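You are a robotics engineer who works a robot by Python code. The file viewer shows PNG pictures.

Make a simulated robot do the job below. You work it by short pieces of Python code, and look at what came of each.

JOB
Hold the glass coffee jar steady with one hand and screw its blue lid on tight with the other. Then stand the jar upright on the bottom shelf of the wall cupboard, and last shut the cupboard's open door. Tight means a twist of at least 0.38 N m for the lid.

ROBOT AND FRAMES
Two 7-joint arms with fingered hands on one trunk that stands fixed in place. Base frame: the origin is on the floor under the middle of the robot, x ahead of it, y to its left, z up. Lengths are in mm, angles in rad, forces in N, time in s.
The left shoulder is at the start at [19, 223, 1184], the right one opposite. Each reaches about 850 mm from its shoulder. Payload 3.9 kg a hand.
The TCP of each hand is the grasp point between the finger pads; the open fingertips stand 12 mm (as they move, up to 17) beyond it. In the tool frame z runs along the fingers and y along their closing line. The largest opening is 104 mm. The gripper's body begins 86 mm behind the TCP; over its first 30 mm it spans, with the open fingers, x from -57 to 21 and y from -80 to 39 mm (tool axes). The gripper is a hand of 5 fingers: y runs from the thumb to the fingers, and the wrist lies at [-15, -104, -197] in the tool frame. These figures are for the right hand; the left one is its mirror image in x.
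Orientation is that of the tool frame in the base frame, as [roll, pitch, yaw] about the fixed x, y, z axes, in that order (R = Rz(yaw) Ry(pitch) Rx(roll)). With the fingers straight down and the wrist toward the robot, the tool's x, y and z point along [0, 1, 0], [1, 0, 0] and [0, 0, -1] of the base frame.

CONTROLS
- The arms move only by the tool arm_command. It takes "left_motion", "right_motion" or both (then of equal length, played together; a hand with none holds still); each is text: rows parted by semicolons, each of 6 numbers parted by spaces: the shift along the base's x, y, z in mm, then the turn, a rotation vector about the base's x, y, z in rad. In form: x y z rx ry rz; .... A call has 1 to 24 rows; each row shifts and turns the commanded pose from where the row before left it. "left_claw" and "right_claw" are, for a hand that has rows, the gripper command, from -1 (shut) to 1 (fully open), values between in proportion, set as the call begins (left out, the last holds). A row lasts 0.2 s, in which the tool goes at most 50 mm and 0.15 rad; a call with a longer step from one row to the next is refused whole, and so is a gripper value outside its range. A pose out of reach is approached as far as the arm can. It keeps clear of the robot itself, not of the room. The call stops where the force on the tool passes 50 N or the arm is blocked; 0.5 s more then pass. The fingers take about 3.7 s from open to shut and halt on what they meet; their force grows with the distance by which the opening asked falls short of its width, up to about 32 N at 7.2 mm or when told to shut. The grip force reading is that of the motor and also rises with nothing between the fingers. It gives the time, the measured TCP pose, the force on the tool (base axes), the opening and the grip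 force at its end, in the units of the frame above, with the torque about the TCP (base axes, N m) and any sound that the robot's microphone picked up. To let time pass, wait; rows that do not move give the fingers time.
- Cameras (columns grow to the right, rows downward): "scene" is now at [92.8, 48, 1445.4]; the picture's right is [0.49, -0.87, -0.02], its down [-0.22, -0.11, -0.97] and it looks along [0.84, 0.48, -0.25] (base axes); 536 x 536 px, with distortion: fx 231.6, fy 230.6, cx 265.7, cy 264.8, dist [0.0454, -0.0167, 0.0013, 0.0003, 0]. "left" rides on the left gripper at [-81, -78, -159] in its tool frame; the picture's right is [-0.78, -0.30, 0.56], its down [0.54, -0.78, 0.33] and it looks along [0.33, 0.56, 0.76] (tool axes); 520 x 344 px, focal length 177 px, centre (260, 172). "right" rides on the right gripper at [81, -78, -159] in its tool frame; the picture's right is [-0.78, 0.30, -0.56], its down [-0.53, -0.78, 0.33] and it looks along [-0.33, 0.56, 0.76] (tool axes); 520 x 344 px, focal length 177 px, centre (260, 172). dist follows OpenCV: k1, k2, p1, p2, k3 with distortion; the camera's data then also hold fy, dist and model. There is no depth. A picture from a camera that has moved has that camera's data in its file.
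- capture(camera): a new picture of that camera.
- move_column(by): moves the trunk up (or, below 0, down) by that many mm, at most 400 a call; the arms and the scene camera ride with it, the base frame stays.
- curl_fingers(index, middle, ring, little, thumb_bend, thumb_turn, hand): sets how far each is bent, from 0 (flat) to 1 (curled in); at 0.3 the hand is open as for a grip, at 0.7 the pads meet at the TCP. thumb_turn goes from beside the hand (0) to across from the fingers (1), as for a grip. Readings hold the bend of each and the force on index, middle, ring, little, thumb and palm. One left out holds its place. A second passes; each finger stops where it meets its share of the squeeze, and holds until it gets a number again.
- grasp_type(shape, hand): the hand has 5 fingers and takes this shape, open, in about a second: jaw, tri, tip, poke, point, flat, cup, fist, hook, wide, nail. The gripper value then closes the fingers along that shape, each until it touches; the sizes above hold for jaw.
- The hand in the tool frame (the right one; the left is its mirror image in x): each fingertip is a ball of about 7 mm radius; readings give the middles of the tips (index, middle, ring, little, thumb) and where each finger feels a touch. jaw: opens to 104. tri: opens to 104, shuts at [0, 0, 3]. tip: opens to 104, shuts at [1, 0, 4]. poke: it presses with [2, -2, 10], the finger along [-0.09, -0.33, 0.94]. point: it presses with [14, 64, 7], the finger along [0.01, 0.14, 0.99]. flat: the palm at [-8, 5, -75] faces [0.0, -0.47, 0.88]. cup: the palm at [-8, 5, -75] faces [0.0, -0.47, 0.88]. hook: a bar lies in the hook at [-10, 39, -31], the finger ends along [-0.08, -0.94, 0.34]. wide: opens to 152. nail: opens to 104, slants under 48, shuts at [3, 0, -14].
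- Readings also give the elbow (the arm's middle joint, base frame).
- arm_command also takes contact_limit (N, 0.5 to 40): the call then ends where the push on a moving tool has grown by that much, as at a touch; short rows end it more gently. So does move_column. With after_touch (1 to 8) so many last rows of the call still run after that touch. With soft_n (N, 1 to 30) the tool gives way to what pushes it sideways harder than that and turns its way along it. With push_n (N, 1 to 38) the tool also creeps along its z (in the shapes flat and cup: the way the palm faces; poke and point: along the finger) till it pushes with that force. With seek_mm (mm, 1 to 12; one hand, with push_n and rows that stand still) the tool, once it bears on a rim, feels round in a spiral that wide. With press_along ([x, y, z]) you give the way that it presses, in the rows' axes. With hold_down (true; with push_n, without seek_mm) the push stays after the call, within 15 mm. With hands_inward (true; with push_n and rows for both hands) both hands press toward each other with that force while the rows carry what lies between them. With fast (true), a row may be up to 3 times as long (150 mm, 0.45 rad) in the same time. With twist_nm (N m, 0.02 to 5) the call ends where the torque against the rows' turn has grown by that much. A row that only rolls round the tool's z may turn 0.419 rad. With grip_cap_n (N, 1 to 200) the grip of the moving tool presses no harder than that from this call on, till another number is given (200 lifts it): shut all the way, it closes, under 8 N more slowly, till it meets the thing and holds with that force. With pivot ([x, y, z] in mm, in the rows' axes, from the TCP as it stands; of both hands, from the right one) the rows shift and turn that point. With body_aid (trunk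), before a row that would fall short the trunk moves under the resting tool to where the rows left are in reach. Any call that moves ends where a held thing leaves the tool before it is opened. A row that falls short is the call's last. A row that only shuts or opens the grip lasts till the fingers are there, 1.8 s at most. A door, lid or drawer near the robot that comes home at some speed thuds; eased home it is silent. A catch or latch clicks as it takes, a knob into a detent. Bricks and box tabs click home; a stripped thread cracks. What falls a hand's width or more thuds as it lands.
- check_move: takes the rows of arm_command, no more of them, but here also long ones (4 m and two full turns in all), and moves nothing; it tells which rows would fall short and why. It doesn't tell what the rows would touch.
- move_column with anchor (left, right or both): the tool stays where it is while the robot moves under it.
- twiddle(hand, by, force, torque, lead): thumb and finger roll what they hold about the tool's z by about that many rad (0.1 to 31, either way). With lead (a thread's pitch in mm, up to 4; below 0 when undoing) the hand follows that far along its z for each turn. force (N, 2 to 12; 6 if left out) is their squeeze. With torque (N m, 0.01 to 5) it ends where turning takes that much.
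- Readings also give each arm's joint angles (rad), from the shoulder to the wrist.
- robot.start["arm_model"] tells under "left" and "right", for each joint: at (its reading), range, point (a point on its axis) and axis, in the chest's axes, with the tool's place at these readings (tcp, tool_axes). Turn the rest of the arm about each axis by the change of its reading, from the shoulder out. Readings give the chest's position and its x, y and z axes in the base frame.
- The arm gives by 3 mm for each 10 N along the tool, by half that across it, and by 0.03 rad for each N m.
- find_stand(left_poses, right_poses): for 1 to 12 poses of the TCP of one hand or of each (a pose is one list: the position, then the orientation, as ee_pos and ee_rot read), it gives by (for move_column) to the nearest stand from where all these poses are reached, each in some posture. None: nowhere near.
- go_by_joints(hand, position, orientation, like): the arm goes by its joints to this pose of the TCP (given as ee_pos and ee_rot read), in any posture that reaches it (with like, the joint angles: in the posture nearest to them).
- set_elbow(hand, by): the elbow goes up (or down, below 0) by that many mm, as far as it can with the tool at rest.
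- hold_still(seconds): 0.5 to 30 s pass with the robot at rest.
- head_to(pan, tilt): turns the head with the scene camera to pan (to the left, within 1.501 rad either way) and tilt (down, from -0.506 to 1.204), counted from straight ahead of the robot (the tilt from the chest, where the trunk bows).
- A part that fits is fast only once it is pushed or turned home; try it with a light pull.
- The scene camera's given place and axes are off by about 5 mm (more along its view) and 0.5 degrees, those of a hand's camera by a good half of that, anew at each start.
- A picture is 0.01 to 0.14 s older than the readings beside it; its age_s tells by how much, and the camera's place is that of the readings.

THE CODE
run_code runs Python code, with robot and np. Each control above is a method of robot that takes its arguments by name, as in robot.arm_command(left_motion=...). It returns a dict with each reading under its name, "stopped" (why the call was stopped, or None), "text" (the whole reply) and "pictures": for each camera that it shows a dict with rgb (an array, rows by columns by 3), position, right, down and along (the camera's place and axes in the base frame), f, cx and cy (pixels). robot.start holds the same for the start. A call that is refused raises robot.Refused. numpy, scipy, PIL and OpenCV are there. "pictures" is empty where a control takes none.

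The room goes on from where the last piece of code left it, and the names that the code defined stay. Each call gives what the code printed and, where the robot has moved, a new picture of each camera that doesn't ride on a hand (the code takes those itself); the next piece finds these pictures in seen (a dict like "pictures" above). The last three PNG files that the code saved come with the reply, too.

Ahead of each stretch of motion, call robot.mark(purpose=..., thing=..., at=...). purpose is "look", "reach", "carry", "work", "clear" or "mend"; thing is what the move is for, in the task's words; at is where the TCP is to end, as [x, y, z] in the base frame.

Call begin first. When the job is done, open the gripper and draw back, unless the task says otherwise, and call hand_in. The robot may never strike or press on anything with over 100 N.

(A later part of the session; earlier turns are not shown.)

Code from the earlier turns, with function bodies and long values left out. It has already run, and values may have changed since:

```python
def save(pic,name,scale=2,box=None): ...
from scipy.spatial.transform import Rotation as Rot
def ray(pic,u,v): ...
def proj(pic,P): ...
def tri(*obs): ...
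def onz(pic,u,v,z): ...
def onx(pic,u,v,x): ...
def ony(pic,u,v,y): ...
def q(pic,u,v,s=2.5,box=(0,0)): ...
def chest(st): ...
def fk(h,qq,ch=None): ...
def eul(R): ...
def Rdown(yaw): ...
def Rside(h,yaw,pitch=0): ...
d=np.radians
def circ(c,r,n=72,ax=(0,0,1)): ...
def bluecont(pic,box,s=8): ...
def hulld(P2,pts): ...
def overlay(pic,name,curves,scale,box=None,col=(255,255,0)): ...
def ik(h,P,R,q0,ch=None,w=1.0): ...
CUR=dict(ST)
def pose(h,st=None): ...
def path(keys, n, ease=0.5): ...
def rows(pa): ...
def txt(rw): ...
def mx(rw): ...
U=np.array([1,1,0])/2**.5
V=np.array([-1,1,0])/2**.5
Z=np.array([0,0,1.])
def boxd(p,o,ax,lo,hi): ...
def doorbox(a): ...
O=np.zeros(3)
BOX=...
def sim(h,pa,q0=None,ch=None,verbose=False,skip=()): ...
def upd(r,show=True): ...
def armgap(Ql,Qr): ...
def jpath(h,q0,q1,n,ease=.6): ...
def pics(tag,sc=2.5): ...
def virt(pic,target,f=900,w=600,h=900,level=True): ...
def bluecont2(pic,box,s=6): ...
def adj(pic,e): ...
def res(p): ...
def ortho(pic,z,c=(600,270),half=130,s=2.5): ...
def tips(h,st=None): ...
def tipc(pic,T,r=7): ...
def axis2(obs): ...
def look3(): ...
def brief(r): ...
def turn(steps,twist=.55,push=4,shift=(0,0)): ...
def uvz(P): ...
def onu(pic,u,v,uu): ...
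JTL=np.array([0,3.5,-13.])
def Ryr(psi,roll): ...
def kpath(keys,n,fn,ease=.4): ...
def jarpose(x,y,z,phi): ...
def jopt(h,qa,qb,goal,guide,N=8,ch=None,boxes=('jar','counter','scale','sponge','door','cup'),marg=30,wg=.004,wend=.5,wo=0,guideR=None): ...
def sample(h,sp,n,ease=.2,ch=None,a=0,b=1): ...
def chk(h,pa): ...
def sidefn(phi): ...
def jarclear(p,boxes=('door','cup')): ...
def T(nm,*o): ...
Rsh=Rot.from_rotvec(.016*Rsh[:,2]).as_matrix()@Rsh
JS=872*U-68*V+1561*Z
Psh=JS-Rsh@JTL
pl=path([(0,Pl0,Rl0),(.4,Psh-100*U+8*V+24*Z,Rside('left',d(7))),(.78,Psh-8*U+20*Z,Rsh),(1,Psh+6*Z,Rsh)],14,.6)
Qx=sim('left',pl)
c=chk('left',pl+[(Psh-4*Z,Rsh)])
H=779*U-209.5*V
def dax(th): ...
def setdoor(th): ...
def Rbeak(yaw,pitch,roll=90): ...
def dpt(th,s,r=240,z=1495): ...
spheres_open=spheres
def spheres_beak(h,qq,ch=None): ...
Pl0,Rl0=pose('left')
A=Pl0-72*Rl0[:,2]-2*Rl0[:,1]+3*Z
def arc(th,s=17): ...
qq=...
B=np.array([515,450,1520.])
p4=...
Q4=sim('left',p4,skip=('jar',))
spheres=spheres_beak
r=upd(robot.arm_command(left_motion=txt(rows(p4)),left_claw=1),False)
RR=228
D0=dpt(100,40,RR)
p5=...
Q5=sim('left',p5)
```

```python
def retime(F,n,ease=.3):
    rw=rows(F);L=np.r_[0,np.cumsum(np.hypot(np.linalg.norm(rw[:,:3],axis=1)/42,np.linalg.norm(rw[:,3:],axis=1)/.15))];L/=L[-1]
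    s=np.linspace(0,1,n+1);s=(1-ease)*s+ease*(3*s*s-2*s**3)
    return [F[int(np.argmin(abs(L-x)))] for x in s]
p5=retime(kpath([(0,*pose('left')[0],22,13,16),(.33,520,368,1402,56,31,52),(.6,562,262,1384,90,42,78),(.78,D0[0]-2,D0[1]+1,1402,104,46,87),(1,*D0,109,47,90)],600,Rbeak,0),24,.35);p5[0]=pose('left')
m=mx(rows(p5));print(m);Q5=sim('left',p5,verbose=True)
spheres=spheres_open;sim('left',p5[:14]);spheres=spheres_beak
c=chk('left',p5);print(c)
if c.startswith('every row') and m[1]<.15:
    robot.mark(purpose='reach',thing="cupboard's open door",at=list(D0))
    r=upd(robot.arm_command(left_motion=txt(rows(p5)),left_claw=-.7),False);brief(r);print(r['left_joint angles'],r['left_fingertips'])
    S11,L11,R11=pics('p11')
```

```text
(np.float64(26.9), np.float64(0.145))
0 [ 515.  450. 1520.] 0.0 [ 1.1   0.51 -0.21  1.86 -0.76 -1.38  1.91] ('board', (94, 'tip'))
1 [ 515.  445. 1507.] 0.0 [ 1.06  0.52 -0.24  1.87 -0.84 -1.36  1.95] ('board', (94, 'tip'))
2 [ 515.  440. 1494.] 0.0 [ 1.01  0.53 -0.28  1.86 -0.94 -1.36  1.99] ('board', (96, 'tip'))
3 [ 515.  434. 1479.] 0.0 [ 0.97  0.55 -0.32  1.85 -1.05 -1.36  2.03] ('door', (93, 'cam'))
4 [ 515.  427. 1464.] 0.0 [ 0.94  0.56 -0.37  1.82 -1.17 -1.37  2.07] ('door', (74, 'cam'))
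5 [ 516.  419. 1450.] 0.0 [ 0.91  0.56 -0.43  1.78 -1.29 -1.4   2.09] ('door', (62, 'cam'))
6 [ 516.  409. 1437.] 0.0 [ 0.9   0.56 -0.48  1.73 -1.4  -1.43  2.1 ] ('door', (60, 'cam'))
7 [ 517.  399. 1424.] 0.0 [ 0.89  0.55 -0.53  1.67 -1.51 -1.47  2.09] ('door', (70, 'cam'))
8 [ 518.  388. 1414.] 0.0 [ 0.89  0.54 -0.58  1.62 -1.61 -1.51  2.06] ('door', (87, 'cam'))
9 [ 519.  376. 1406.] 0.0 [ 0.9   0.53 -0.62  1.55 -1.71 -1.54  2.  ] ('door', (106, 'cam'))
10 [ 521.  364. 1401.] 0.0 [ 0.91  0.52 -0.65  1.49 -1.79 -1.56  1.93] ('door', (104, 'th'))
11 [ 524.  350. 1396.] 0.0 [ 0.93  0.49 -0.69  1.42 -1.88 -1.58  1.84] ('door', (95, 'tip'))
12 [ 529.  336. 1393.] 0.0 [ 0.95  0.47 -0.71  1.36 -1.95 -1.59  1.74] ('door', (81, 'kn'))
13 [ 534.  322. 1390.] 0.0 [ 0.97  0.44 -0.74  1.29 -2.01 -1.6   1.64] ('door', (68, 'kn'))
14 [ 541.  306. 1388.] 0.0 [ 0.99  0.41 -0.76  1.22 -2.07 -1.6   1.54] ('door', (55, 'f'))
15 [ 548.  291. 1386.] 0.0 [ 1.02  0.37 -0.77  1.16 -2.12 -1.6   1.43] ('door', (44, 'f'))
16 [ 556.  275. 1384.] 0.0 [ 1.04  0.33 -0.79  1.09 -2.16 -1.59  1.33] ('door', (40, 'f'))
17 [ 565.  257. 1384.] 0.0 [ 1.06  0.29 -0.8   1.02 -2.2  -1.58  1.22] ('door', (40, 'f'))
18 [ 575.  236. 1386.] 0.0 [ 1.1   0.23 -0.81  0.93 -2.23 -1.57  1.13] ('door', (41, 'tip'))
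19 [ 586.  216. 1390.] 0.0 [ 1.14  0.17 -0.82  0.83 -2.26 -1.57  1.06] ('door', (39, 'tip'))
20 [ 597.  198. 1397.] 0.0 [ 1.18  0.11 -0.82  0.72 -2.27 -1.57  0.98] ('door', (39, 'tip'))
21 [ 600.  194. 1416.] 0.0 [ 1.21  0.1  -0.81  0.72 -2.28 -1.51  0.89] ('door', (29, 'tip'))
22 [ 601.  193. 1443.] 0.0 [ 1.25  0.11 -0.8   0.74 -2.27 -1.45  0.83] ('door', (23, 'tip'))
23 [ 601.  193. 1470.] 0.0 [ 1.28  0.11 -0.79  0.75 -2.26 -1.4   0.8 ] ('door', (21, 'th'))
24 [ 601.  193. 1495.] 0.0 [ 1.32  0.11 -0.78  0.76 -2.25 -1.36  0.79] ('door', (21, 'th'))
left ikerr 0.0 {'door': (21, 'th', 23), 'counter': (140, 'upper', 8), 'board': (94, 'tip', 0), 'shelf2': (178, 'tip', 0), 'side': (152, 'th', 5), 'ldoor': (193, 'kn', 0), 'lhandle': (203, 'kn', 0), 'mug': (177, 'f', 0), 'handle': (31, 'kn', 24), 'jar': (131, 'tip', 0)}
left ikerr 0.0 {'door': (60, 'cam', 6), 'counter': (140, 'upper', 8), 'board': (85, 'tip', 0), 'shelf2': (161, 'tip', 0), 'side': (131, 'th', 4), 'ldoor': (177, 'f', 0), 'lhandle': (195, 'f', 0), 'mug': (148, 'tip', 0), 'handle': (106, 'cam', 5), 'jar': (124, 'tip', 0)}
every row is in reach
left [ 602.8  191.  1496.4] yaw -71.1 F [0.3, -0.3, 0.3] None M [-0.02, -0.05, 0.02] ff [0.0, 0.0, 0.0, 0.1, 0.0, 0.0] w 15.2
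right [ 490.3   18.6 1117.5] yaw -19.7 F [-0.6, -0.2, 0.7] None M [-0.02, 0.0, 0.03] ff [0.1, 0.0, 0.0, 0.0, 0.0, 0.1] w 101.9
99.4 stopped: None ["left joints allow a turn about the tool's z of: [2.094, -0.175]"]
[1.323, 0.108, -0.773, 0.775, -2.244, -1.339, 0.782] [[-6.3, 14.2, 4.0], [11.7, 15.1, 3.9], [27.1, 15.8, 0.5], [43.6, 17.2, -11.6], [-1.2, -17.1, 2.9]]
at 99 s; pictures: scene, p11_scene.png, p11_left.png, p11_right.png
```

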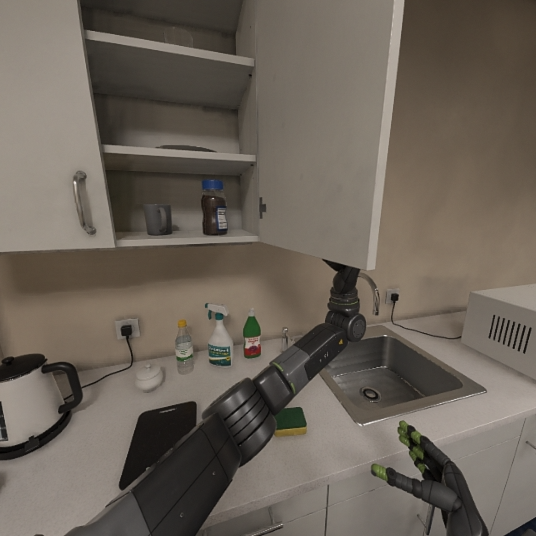

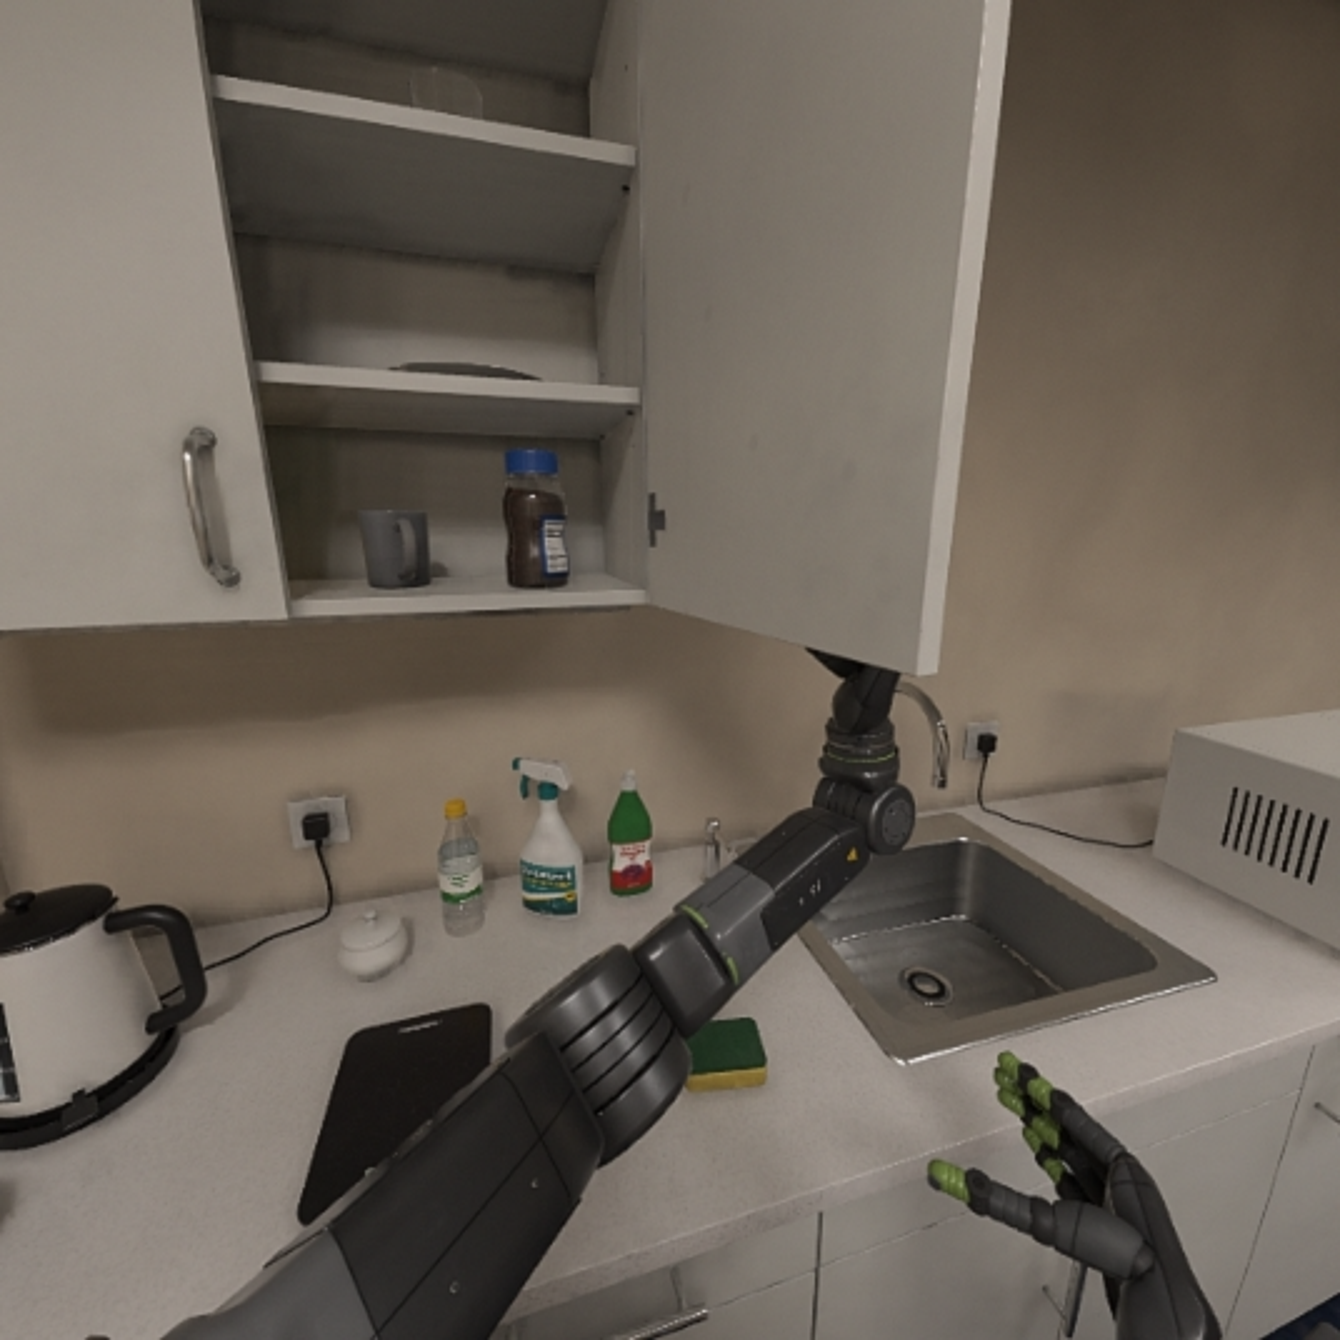

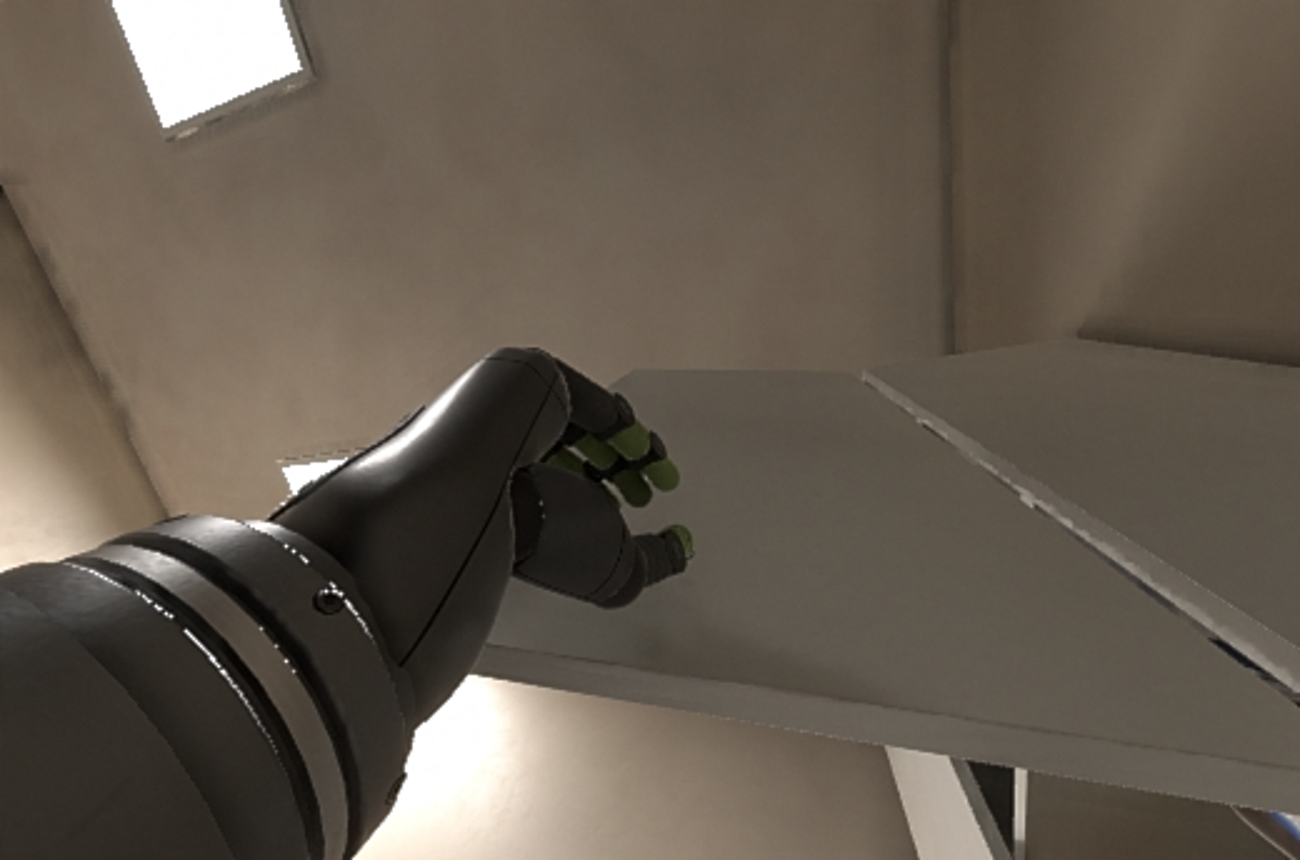

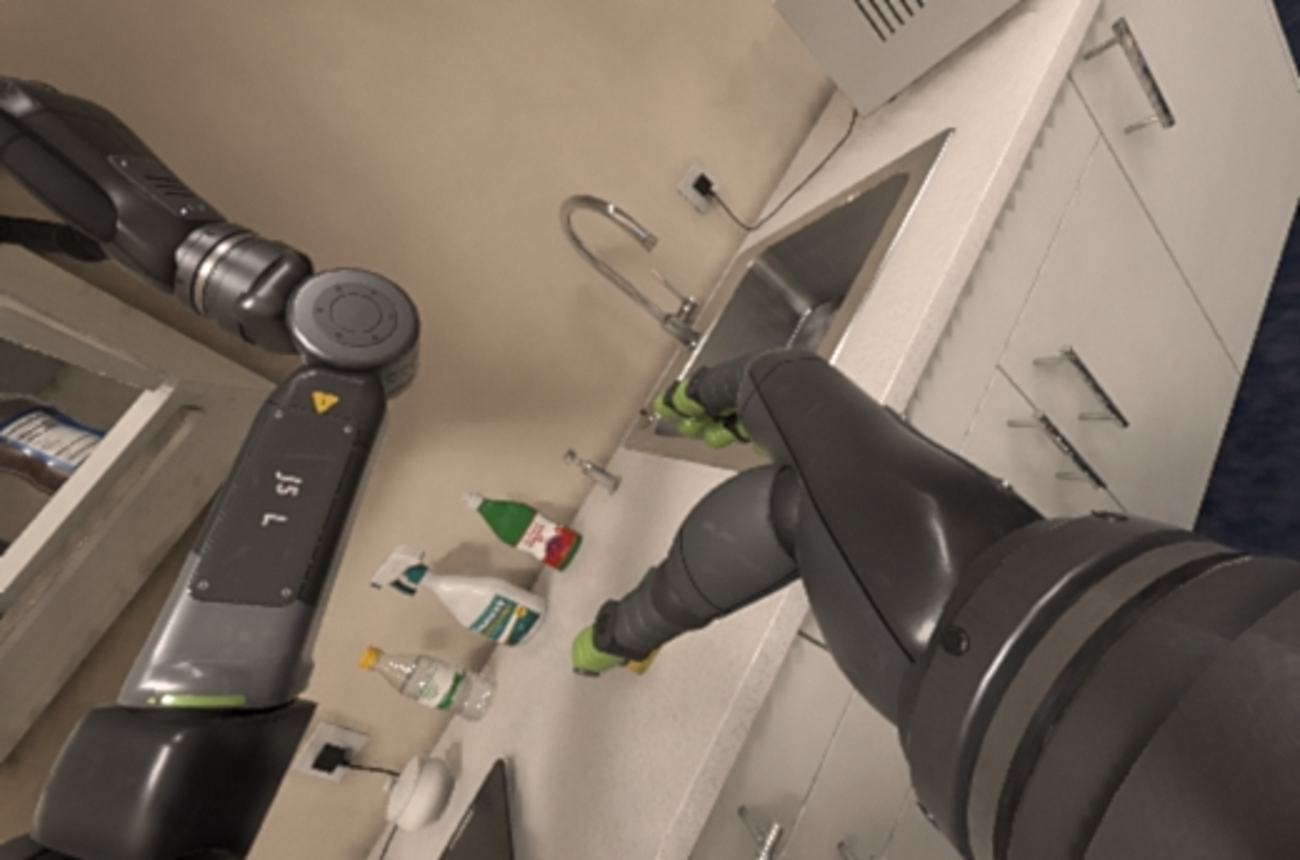

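```python
def arc(th,s=18):
    f=th/106;return (dpt(th,s,RR),Rbeak(45+64*f,18+29*f))
s_=np.linspace(0,1,25);s_=.3*s_+.7*(3*s_**2-2*s_**3);TH=106-94*s_
p6=[arc(t) for t in TH];off=pose('left')[0]-p6[0][0];print(off)
p6=[(P+off*max(0,1-i/4),R) for i,(P,R) in enumerate(p6)];p6[0]=pose('left')
print(mx(rows(p6)));Q6=sim('left',p6,skip=('door','handle'));c=chk('left',p6);print(c)
if c.startswith('every row'):
    robot.mark(purpose='work',thing="cupboard's open door",at=list(arc(0)[0]))
    r=upd(robot.arm_command(left_motion=txt(rows(p6))),False);brief(r);print(r['left_joint angles'],r['left_fingertips'],uvz(pose('left')[0]))
    S12,L12,R12=pics('p12')
```

```text
[-1.382 -3.557  1.4  ]
(np.float64(21.1), np.float64(0.061))
left ikerr 0.0 {'counter': (141, 'upper', 15), 'board': (64, 'th', 24), 'shelf2': (183, 'tip', 24), 'side': (197, 'tip', 23), 'ldoor': (159, 'tip', 24), 'lhandle': (178, 'tip', 24), 'mug': (137, 'th', 24), 'jar': (111, 'th', 24)}
every row is in reach
left [ 496.1  511.1 1494.8] yaw -126.5 F [-0.2, -0.3, 0.4] None M [0.01, 0.0, 0.02] ff [0.0, 0.0, 0.0, 0.0, 0.0, 0.0] w 16.4
right [ 490.8   20.4 1118.5] yaw -19.7 F [0.0, -0.5, -0.1] None M [0.03, 0.01, 0.0] ff [0.0, 0.1, 0.0, 0.1, 0.1, 0.1] w 101.9
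105.5 stopped: None ["left joints allow a turn about the tool's z of: [4.538, -6.109]", 'heard: click']
[0.757, 0.838, -0.141, 1.782, -1.295, -0.789, 1.311] [[-6.3, 14.2, 4.0], [11.7, 15.1, 3.9], [27.1, 15.8, 0.5], [43.6, 17.2, -11.6], [-1.2, -17.1, 2.9]] [ 712.2   10.6 1494.8]
at 105 s; pictures: scene, p12_scene.png, p12_left.png, p12_right.png
```

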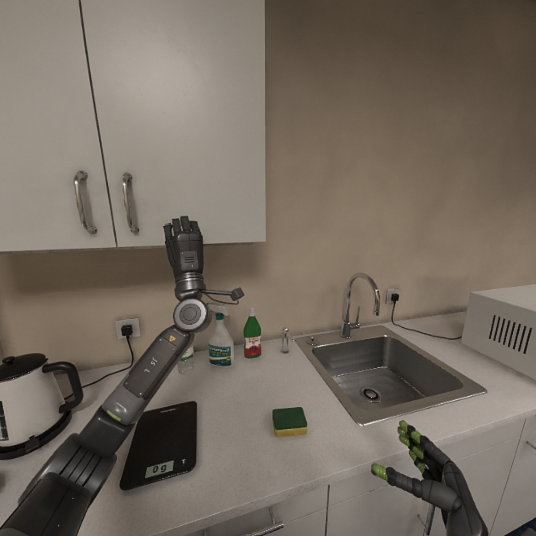

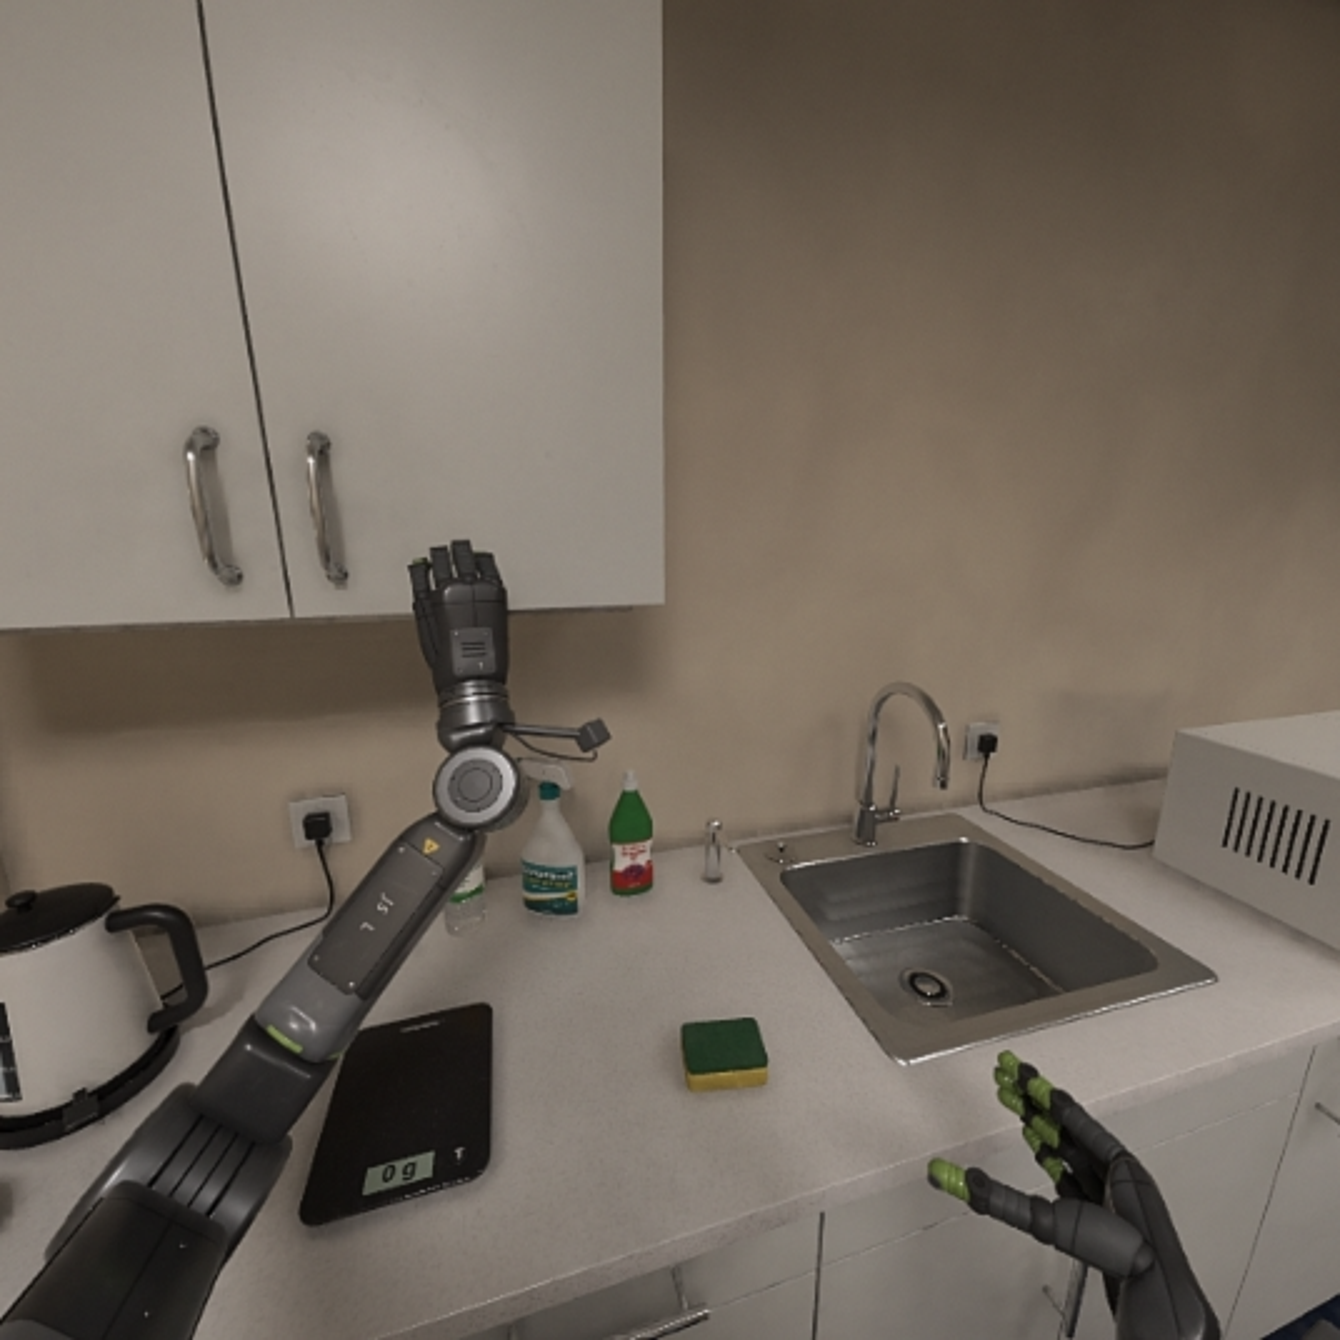

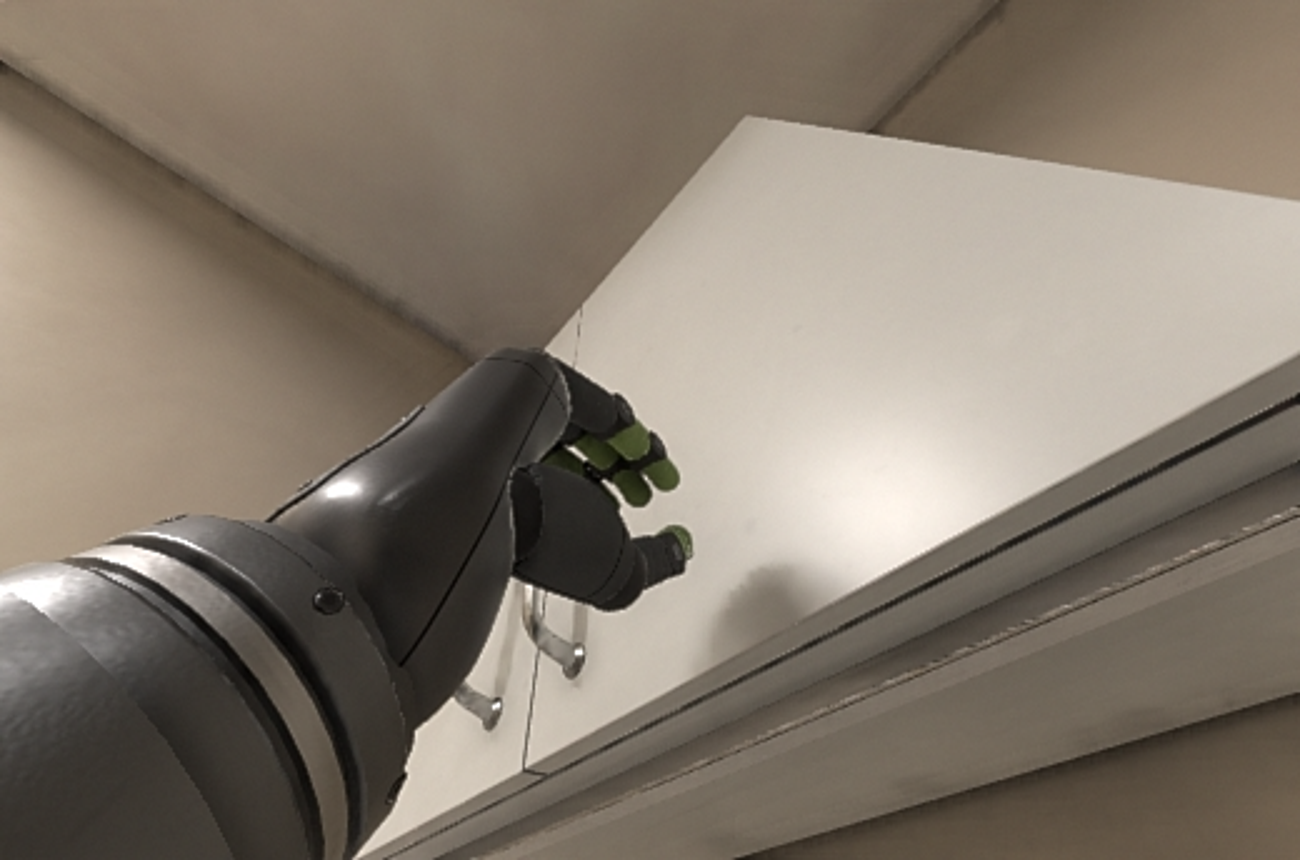

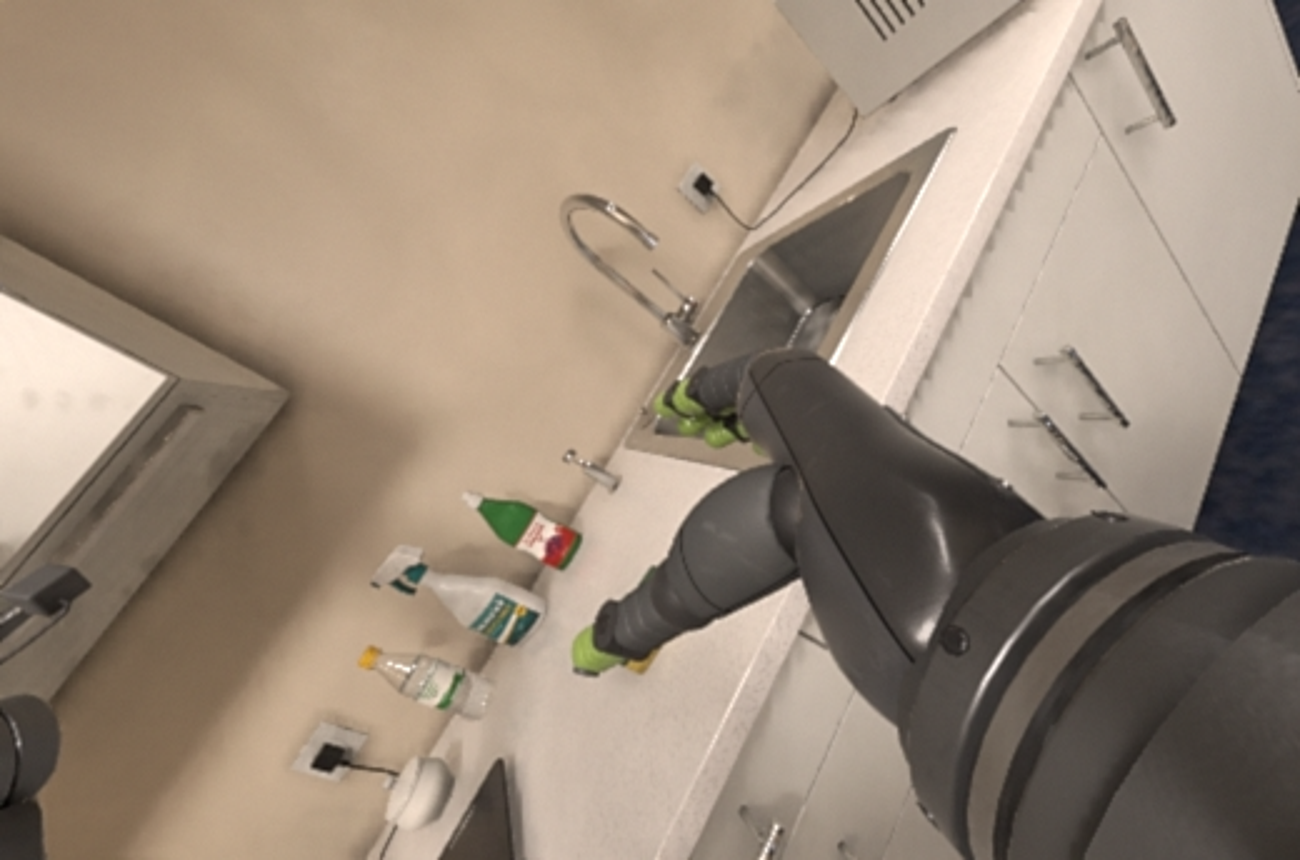

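```python
P,R=pose('left');E_=np.array([440,400,1360.])
p7=path([(0,P,R),(1,E_,Rbeak(40,5))],14,.8)
sim('left',p7,skip=('door','handle'));c=chk('left',p7);print(c)
if c.startswith('every row'):
    robot.mark(purpose='clear',thing="cupboard's door",at=list(E_))
    r=upd(robot.arm_command(left_motion=txt(rows(p7)),left_claw=1),False);brief(r)
    S13,L13,R13=pics('p13',2)
```

```text
left ikerr 0.0 {'counter': (105, 'upper', 14), 'board': (65, 'th', 0), 'shelf2': (184, 'tip', 0), 'side': (198, 'tip', 0), 'ldoor': (160, 'tip', 0), 'lhandle': (178, 'tip', 0), 'mug': (139, 'th', 0), 'jar': (113, 'th', 0)}
every row is in reach
left [ 440.4  400.8 1359.5] yaw -142.2 F [-0.1, -0.2, 0.3] None M [-0.01, 0.01, 0.02] ff [0.0, 0.0, 0.0, 0.0, 0.0, 0.0] w 100.4
right [ 490.5   20.2 1118.6] yaw -19.7 F [0.0, 0.2, 0.4] None M [-0.04, -0.02, 0.05] ff [0.1, 0.0, 0.0, 0.0, 0.0, 0.0] w 101.9
109.2 stopped: None ["left joints allow a turn about the tool's z of: [4.363, -3.84]"]
at 109 s; pictures: scene, p13_scene.png, p13_left.png, p13_right.png
```

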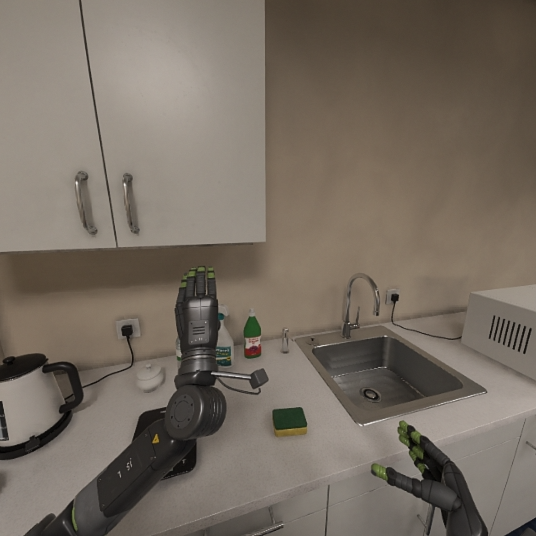

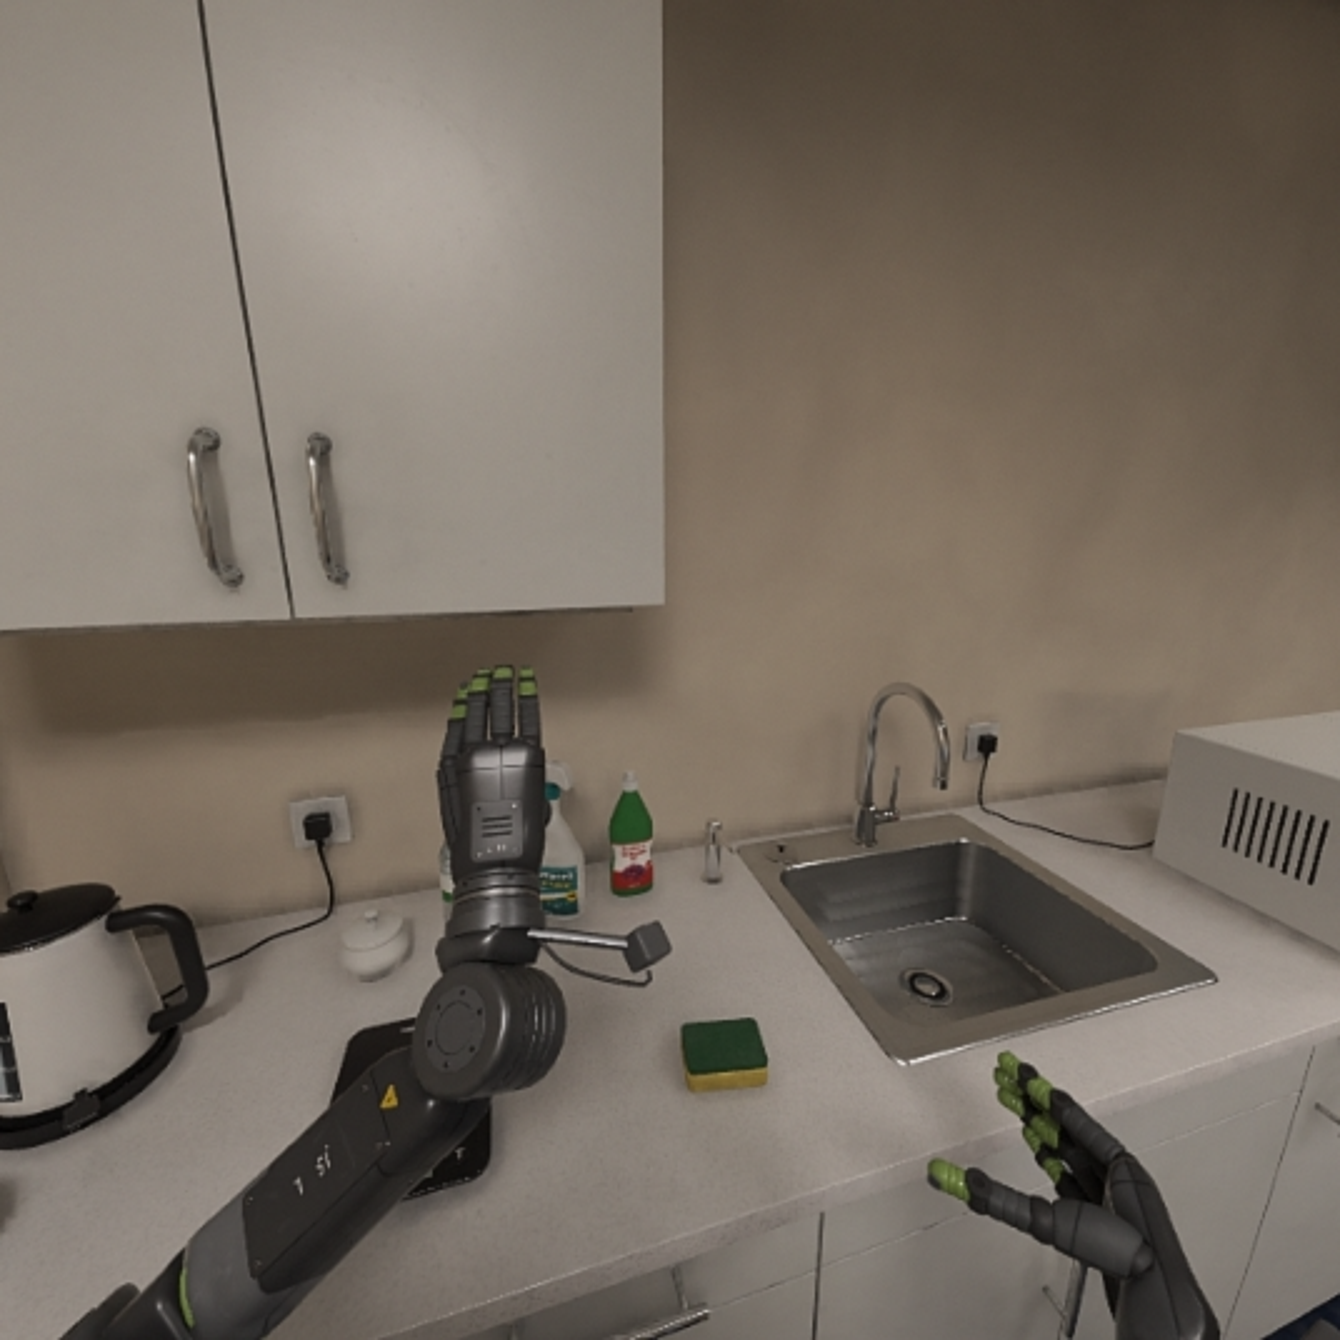

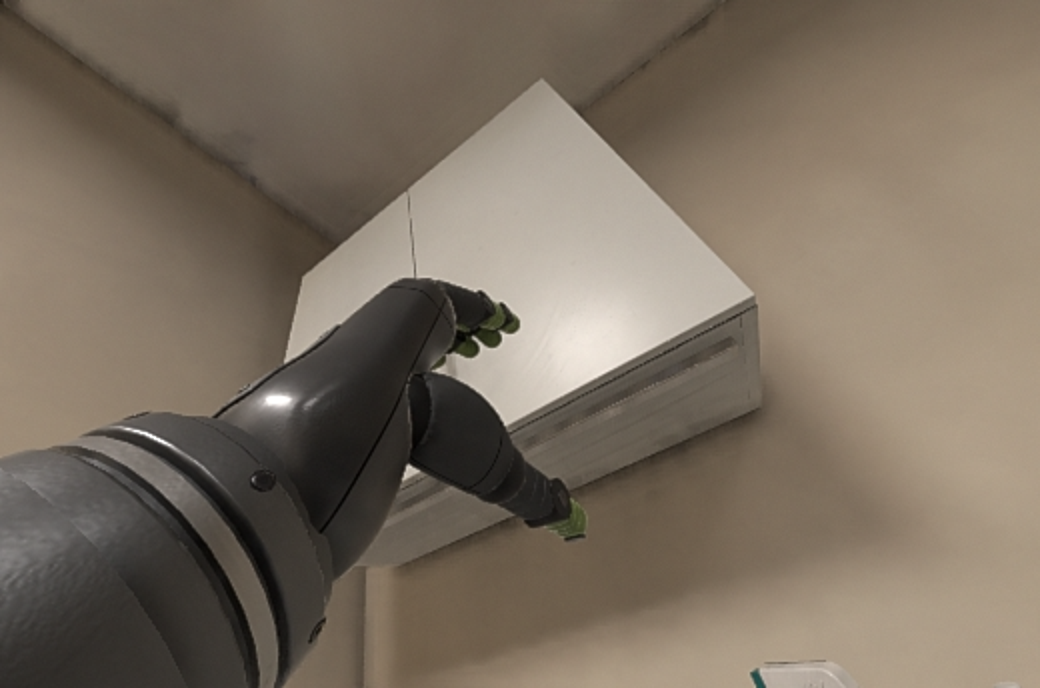

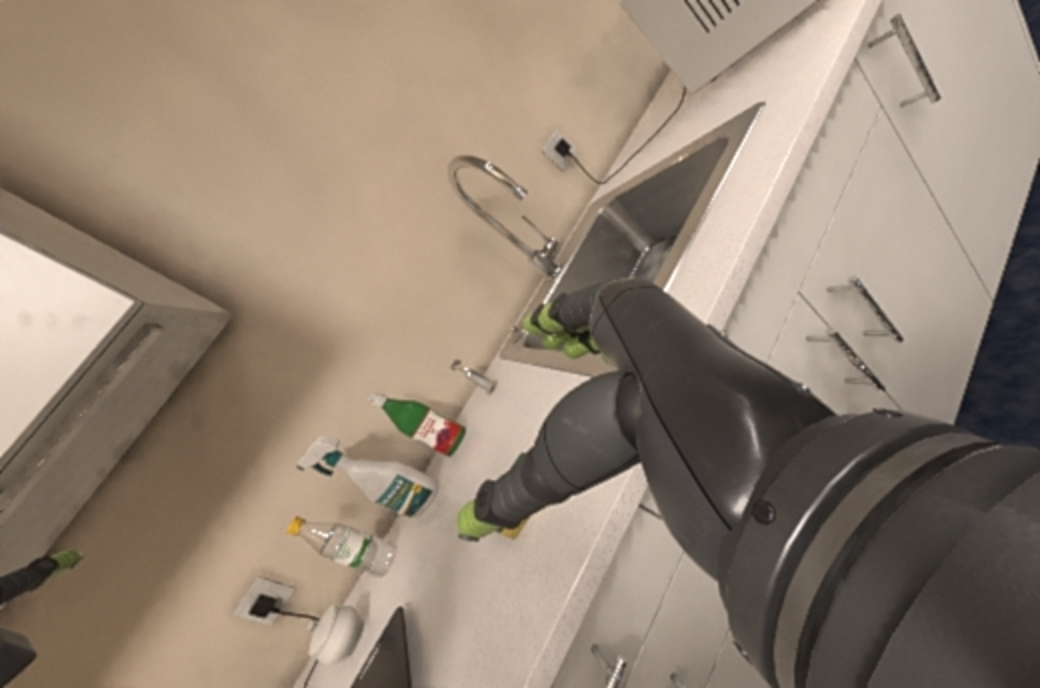

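Request:
hand_in()

```text
Handed in.
```

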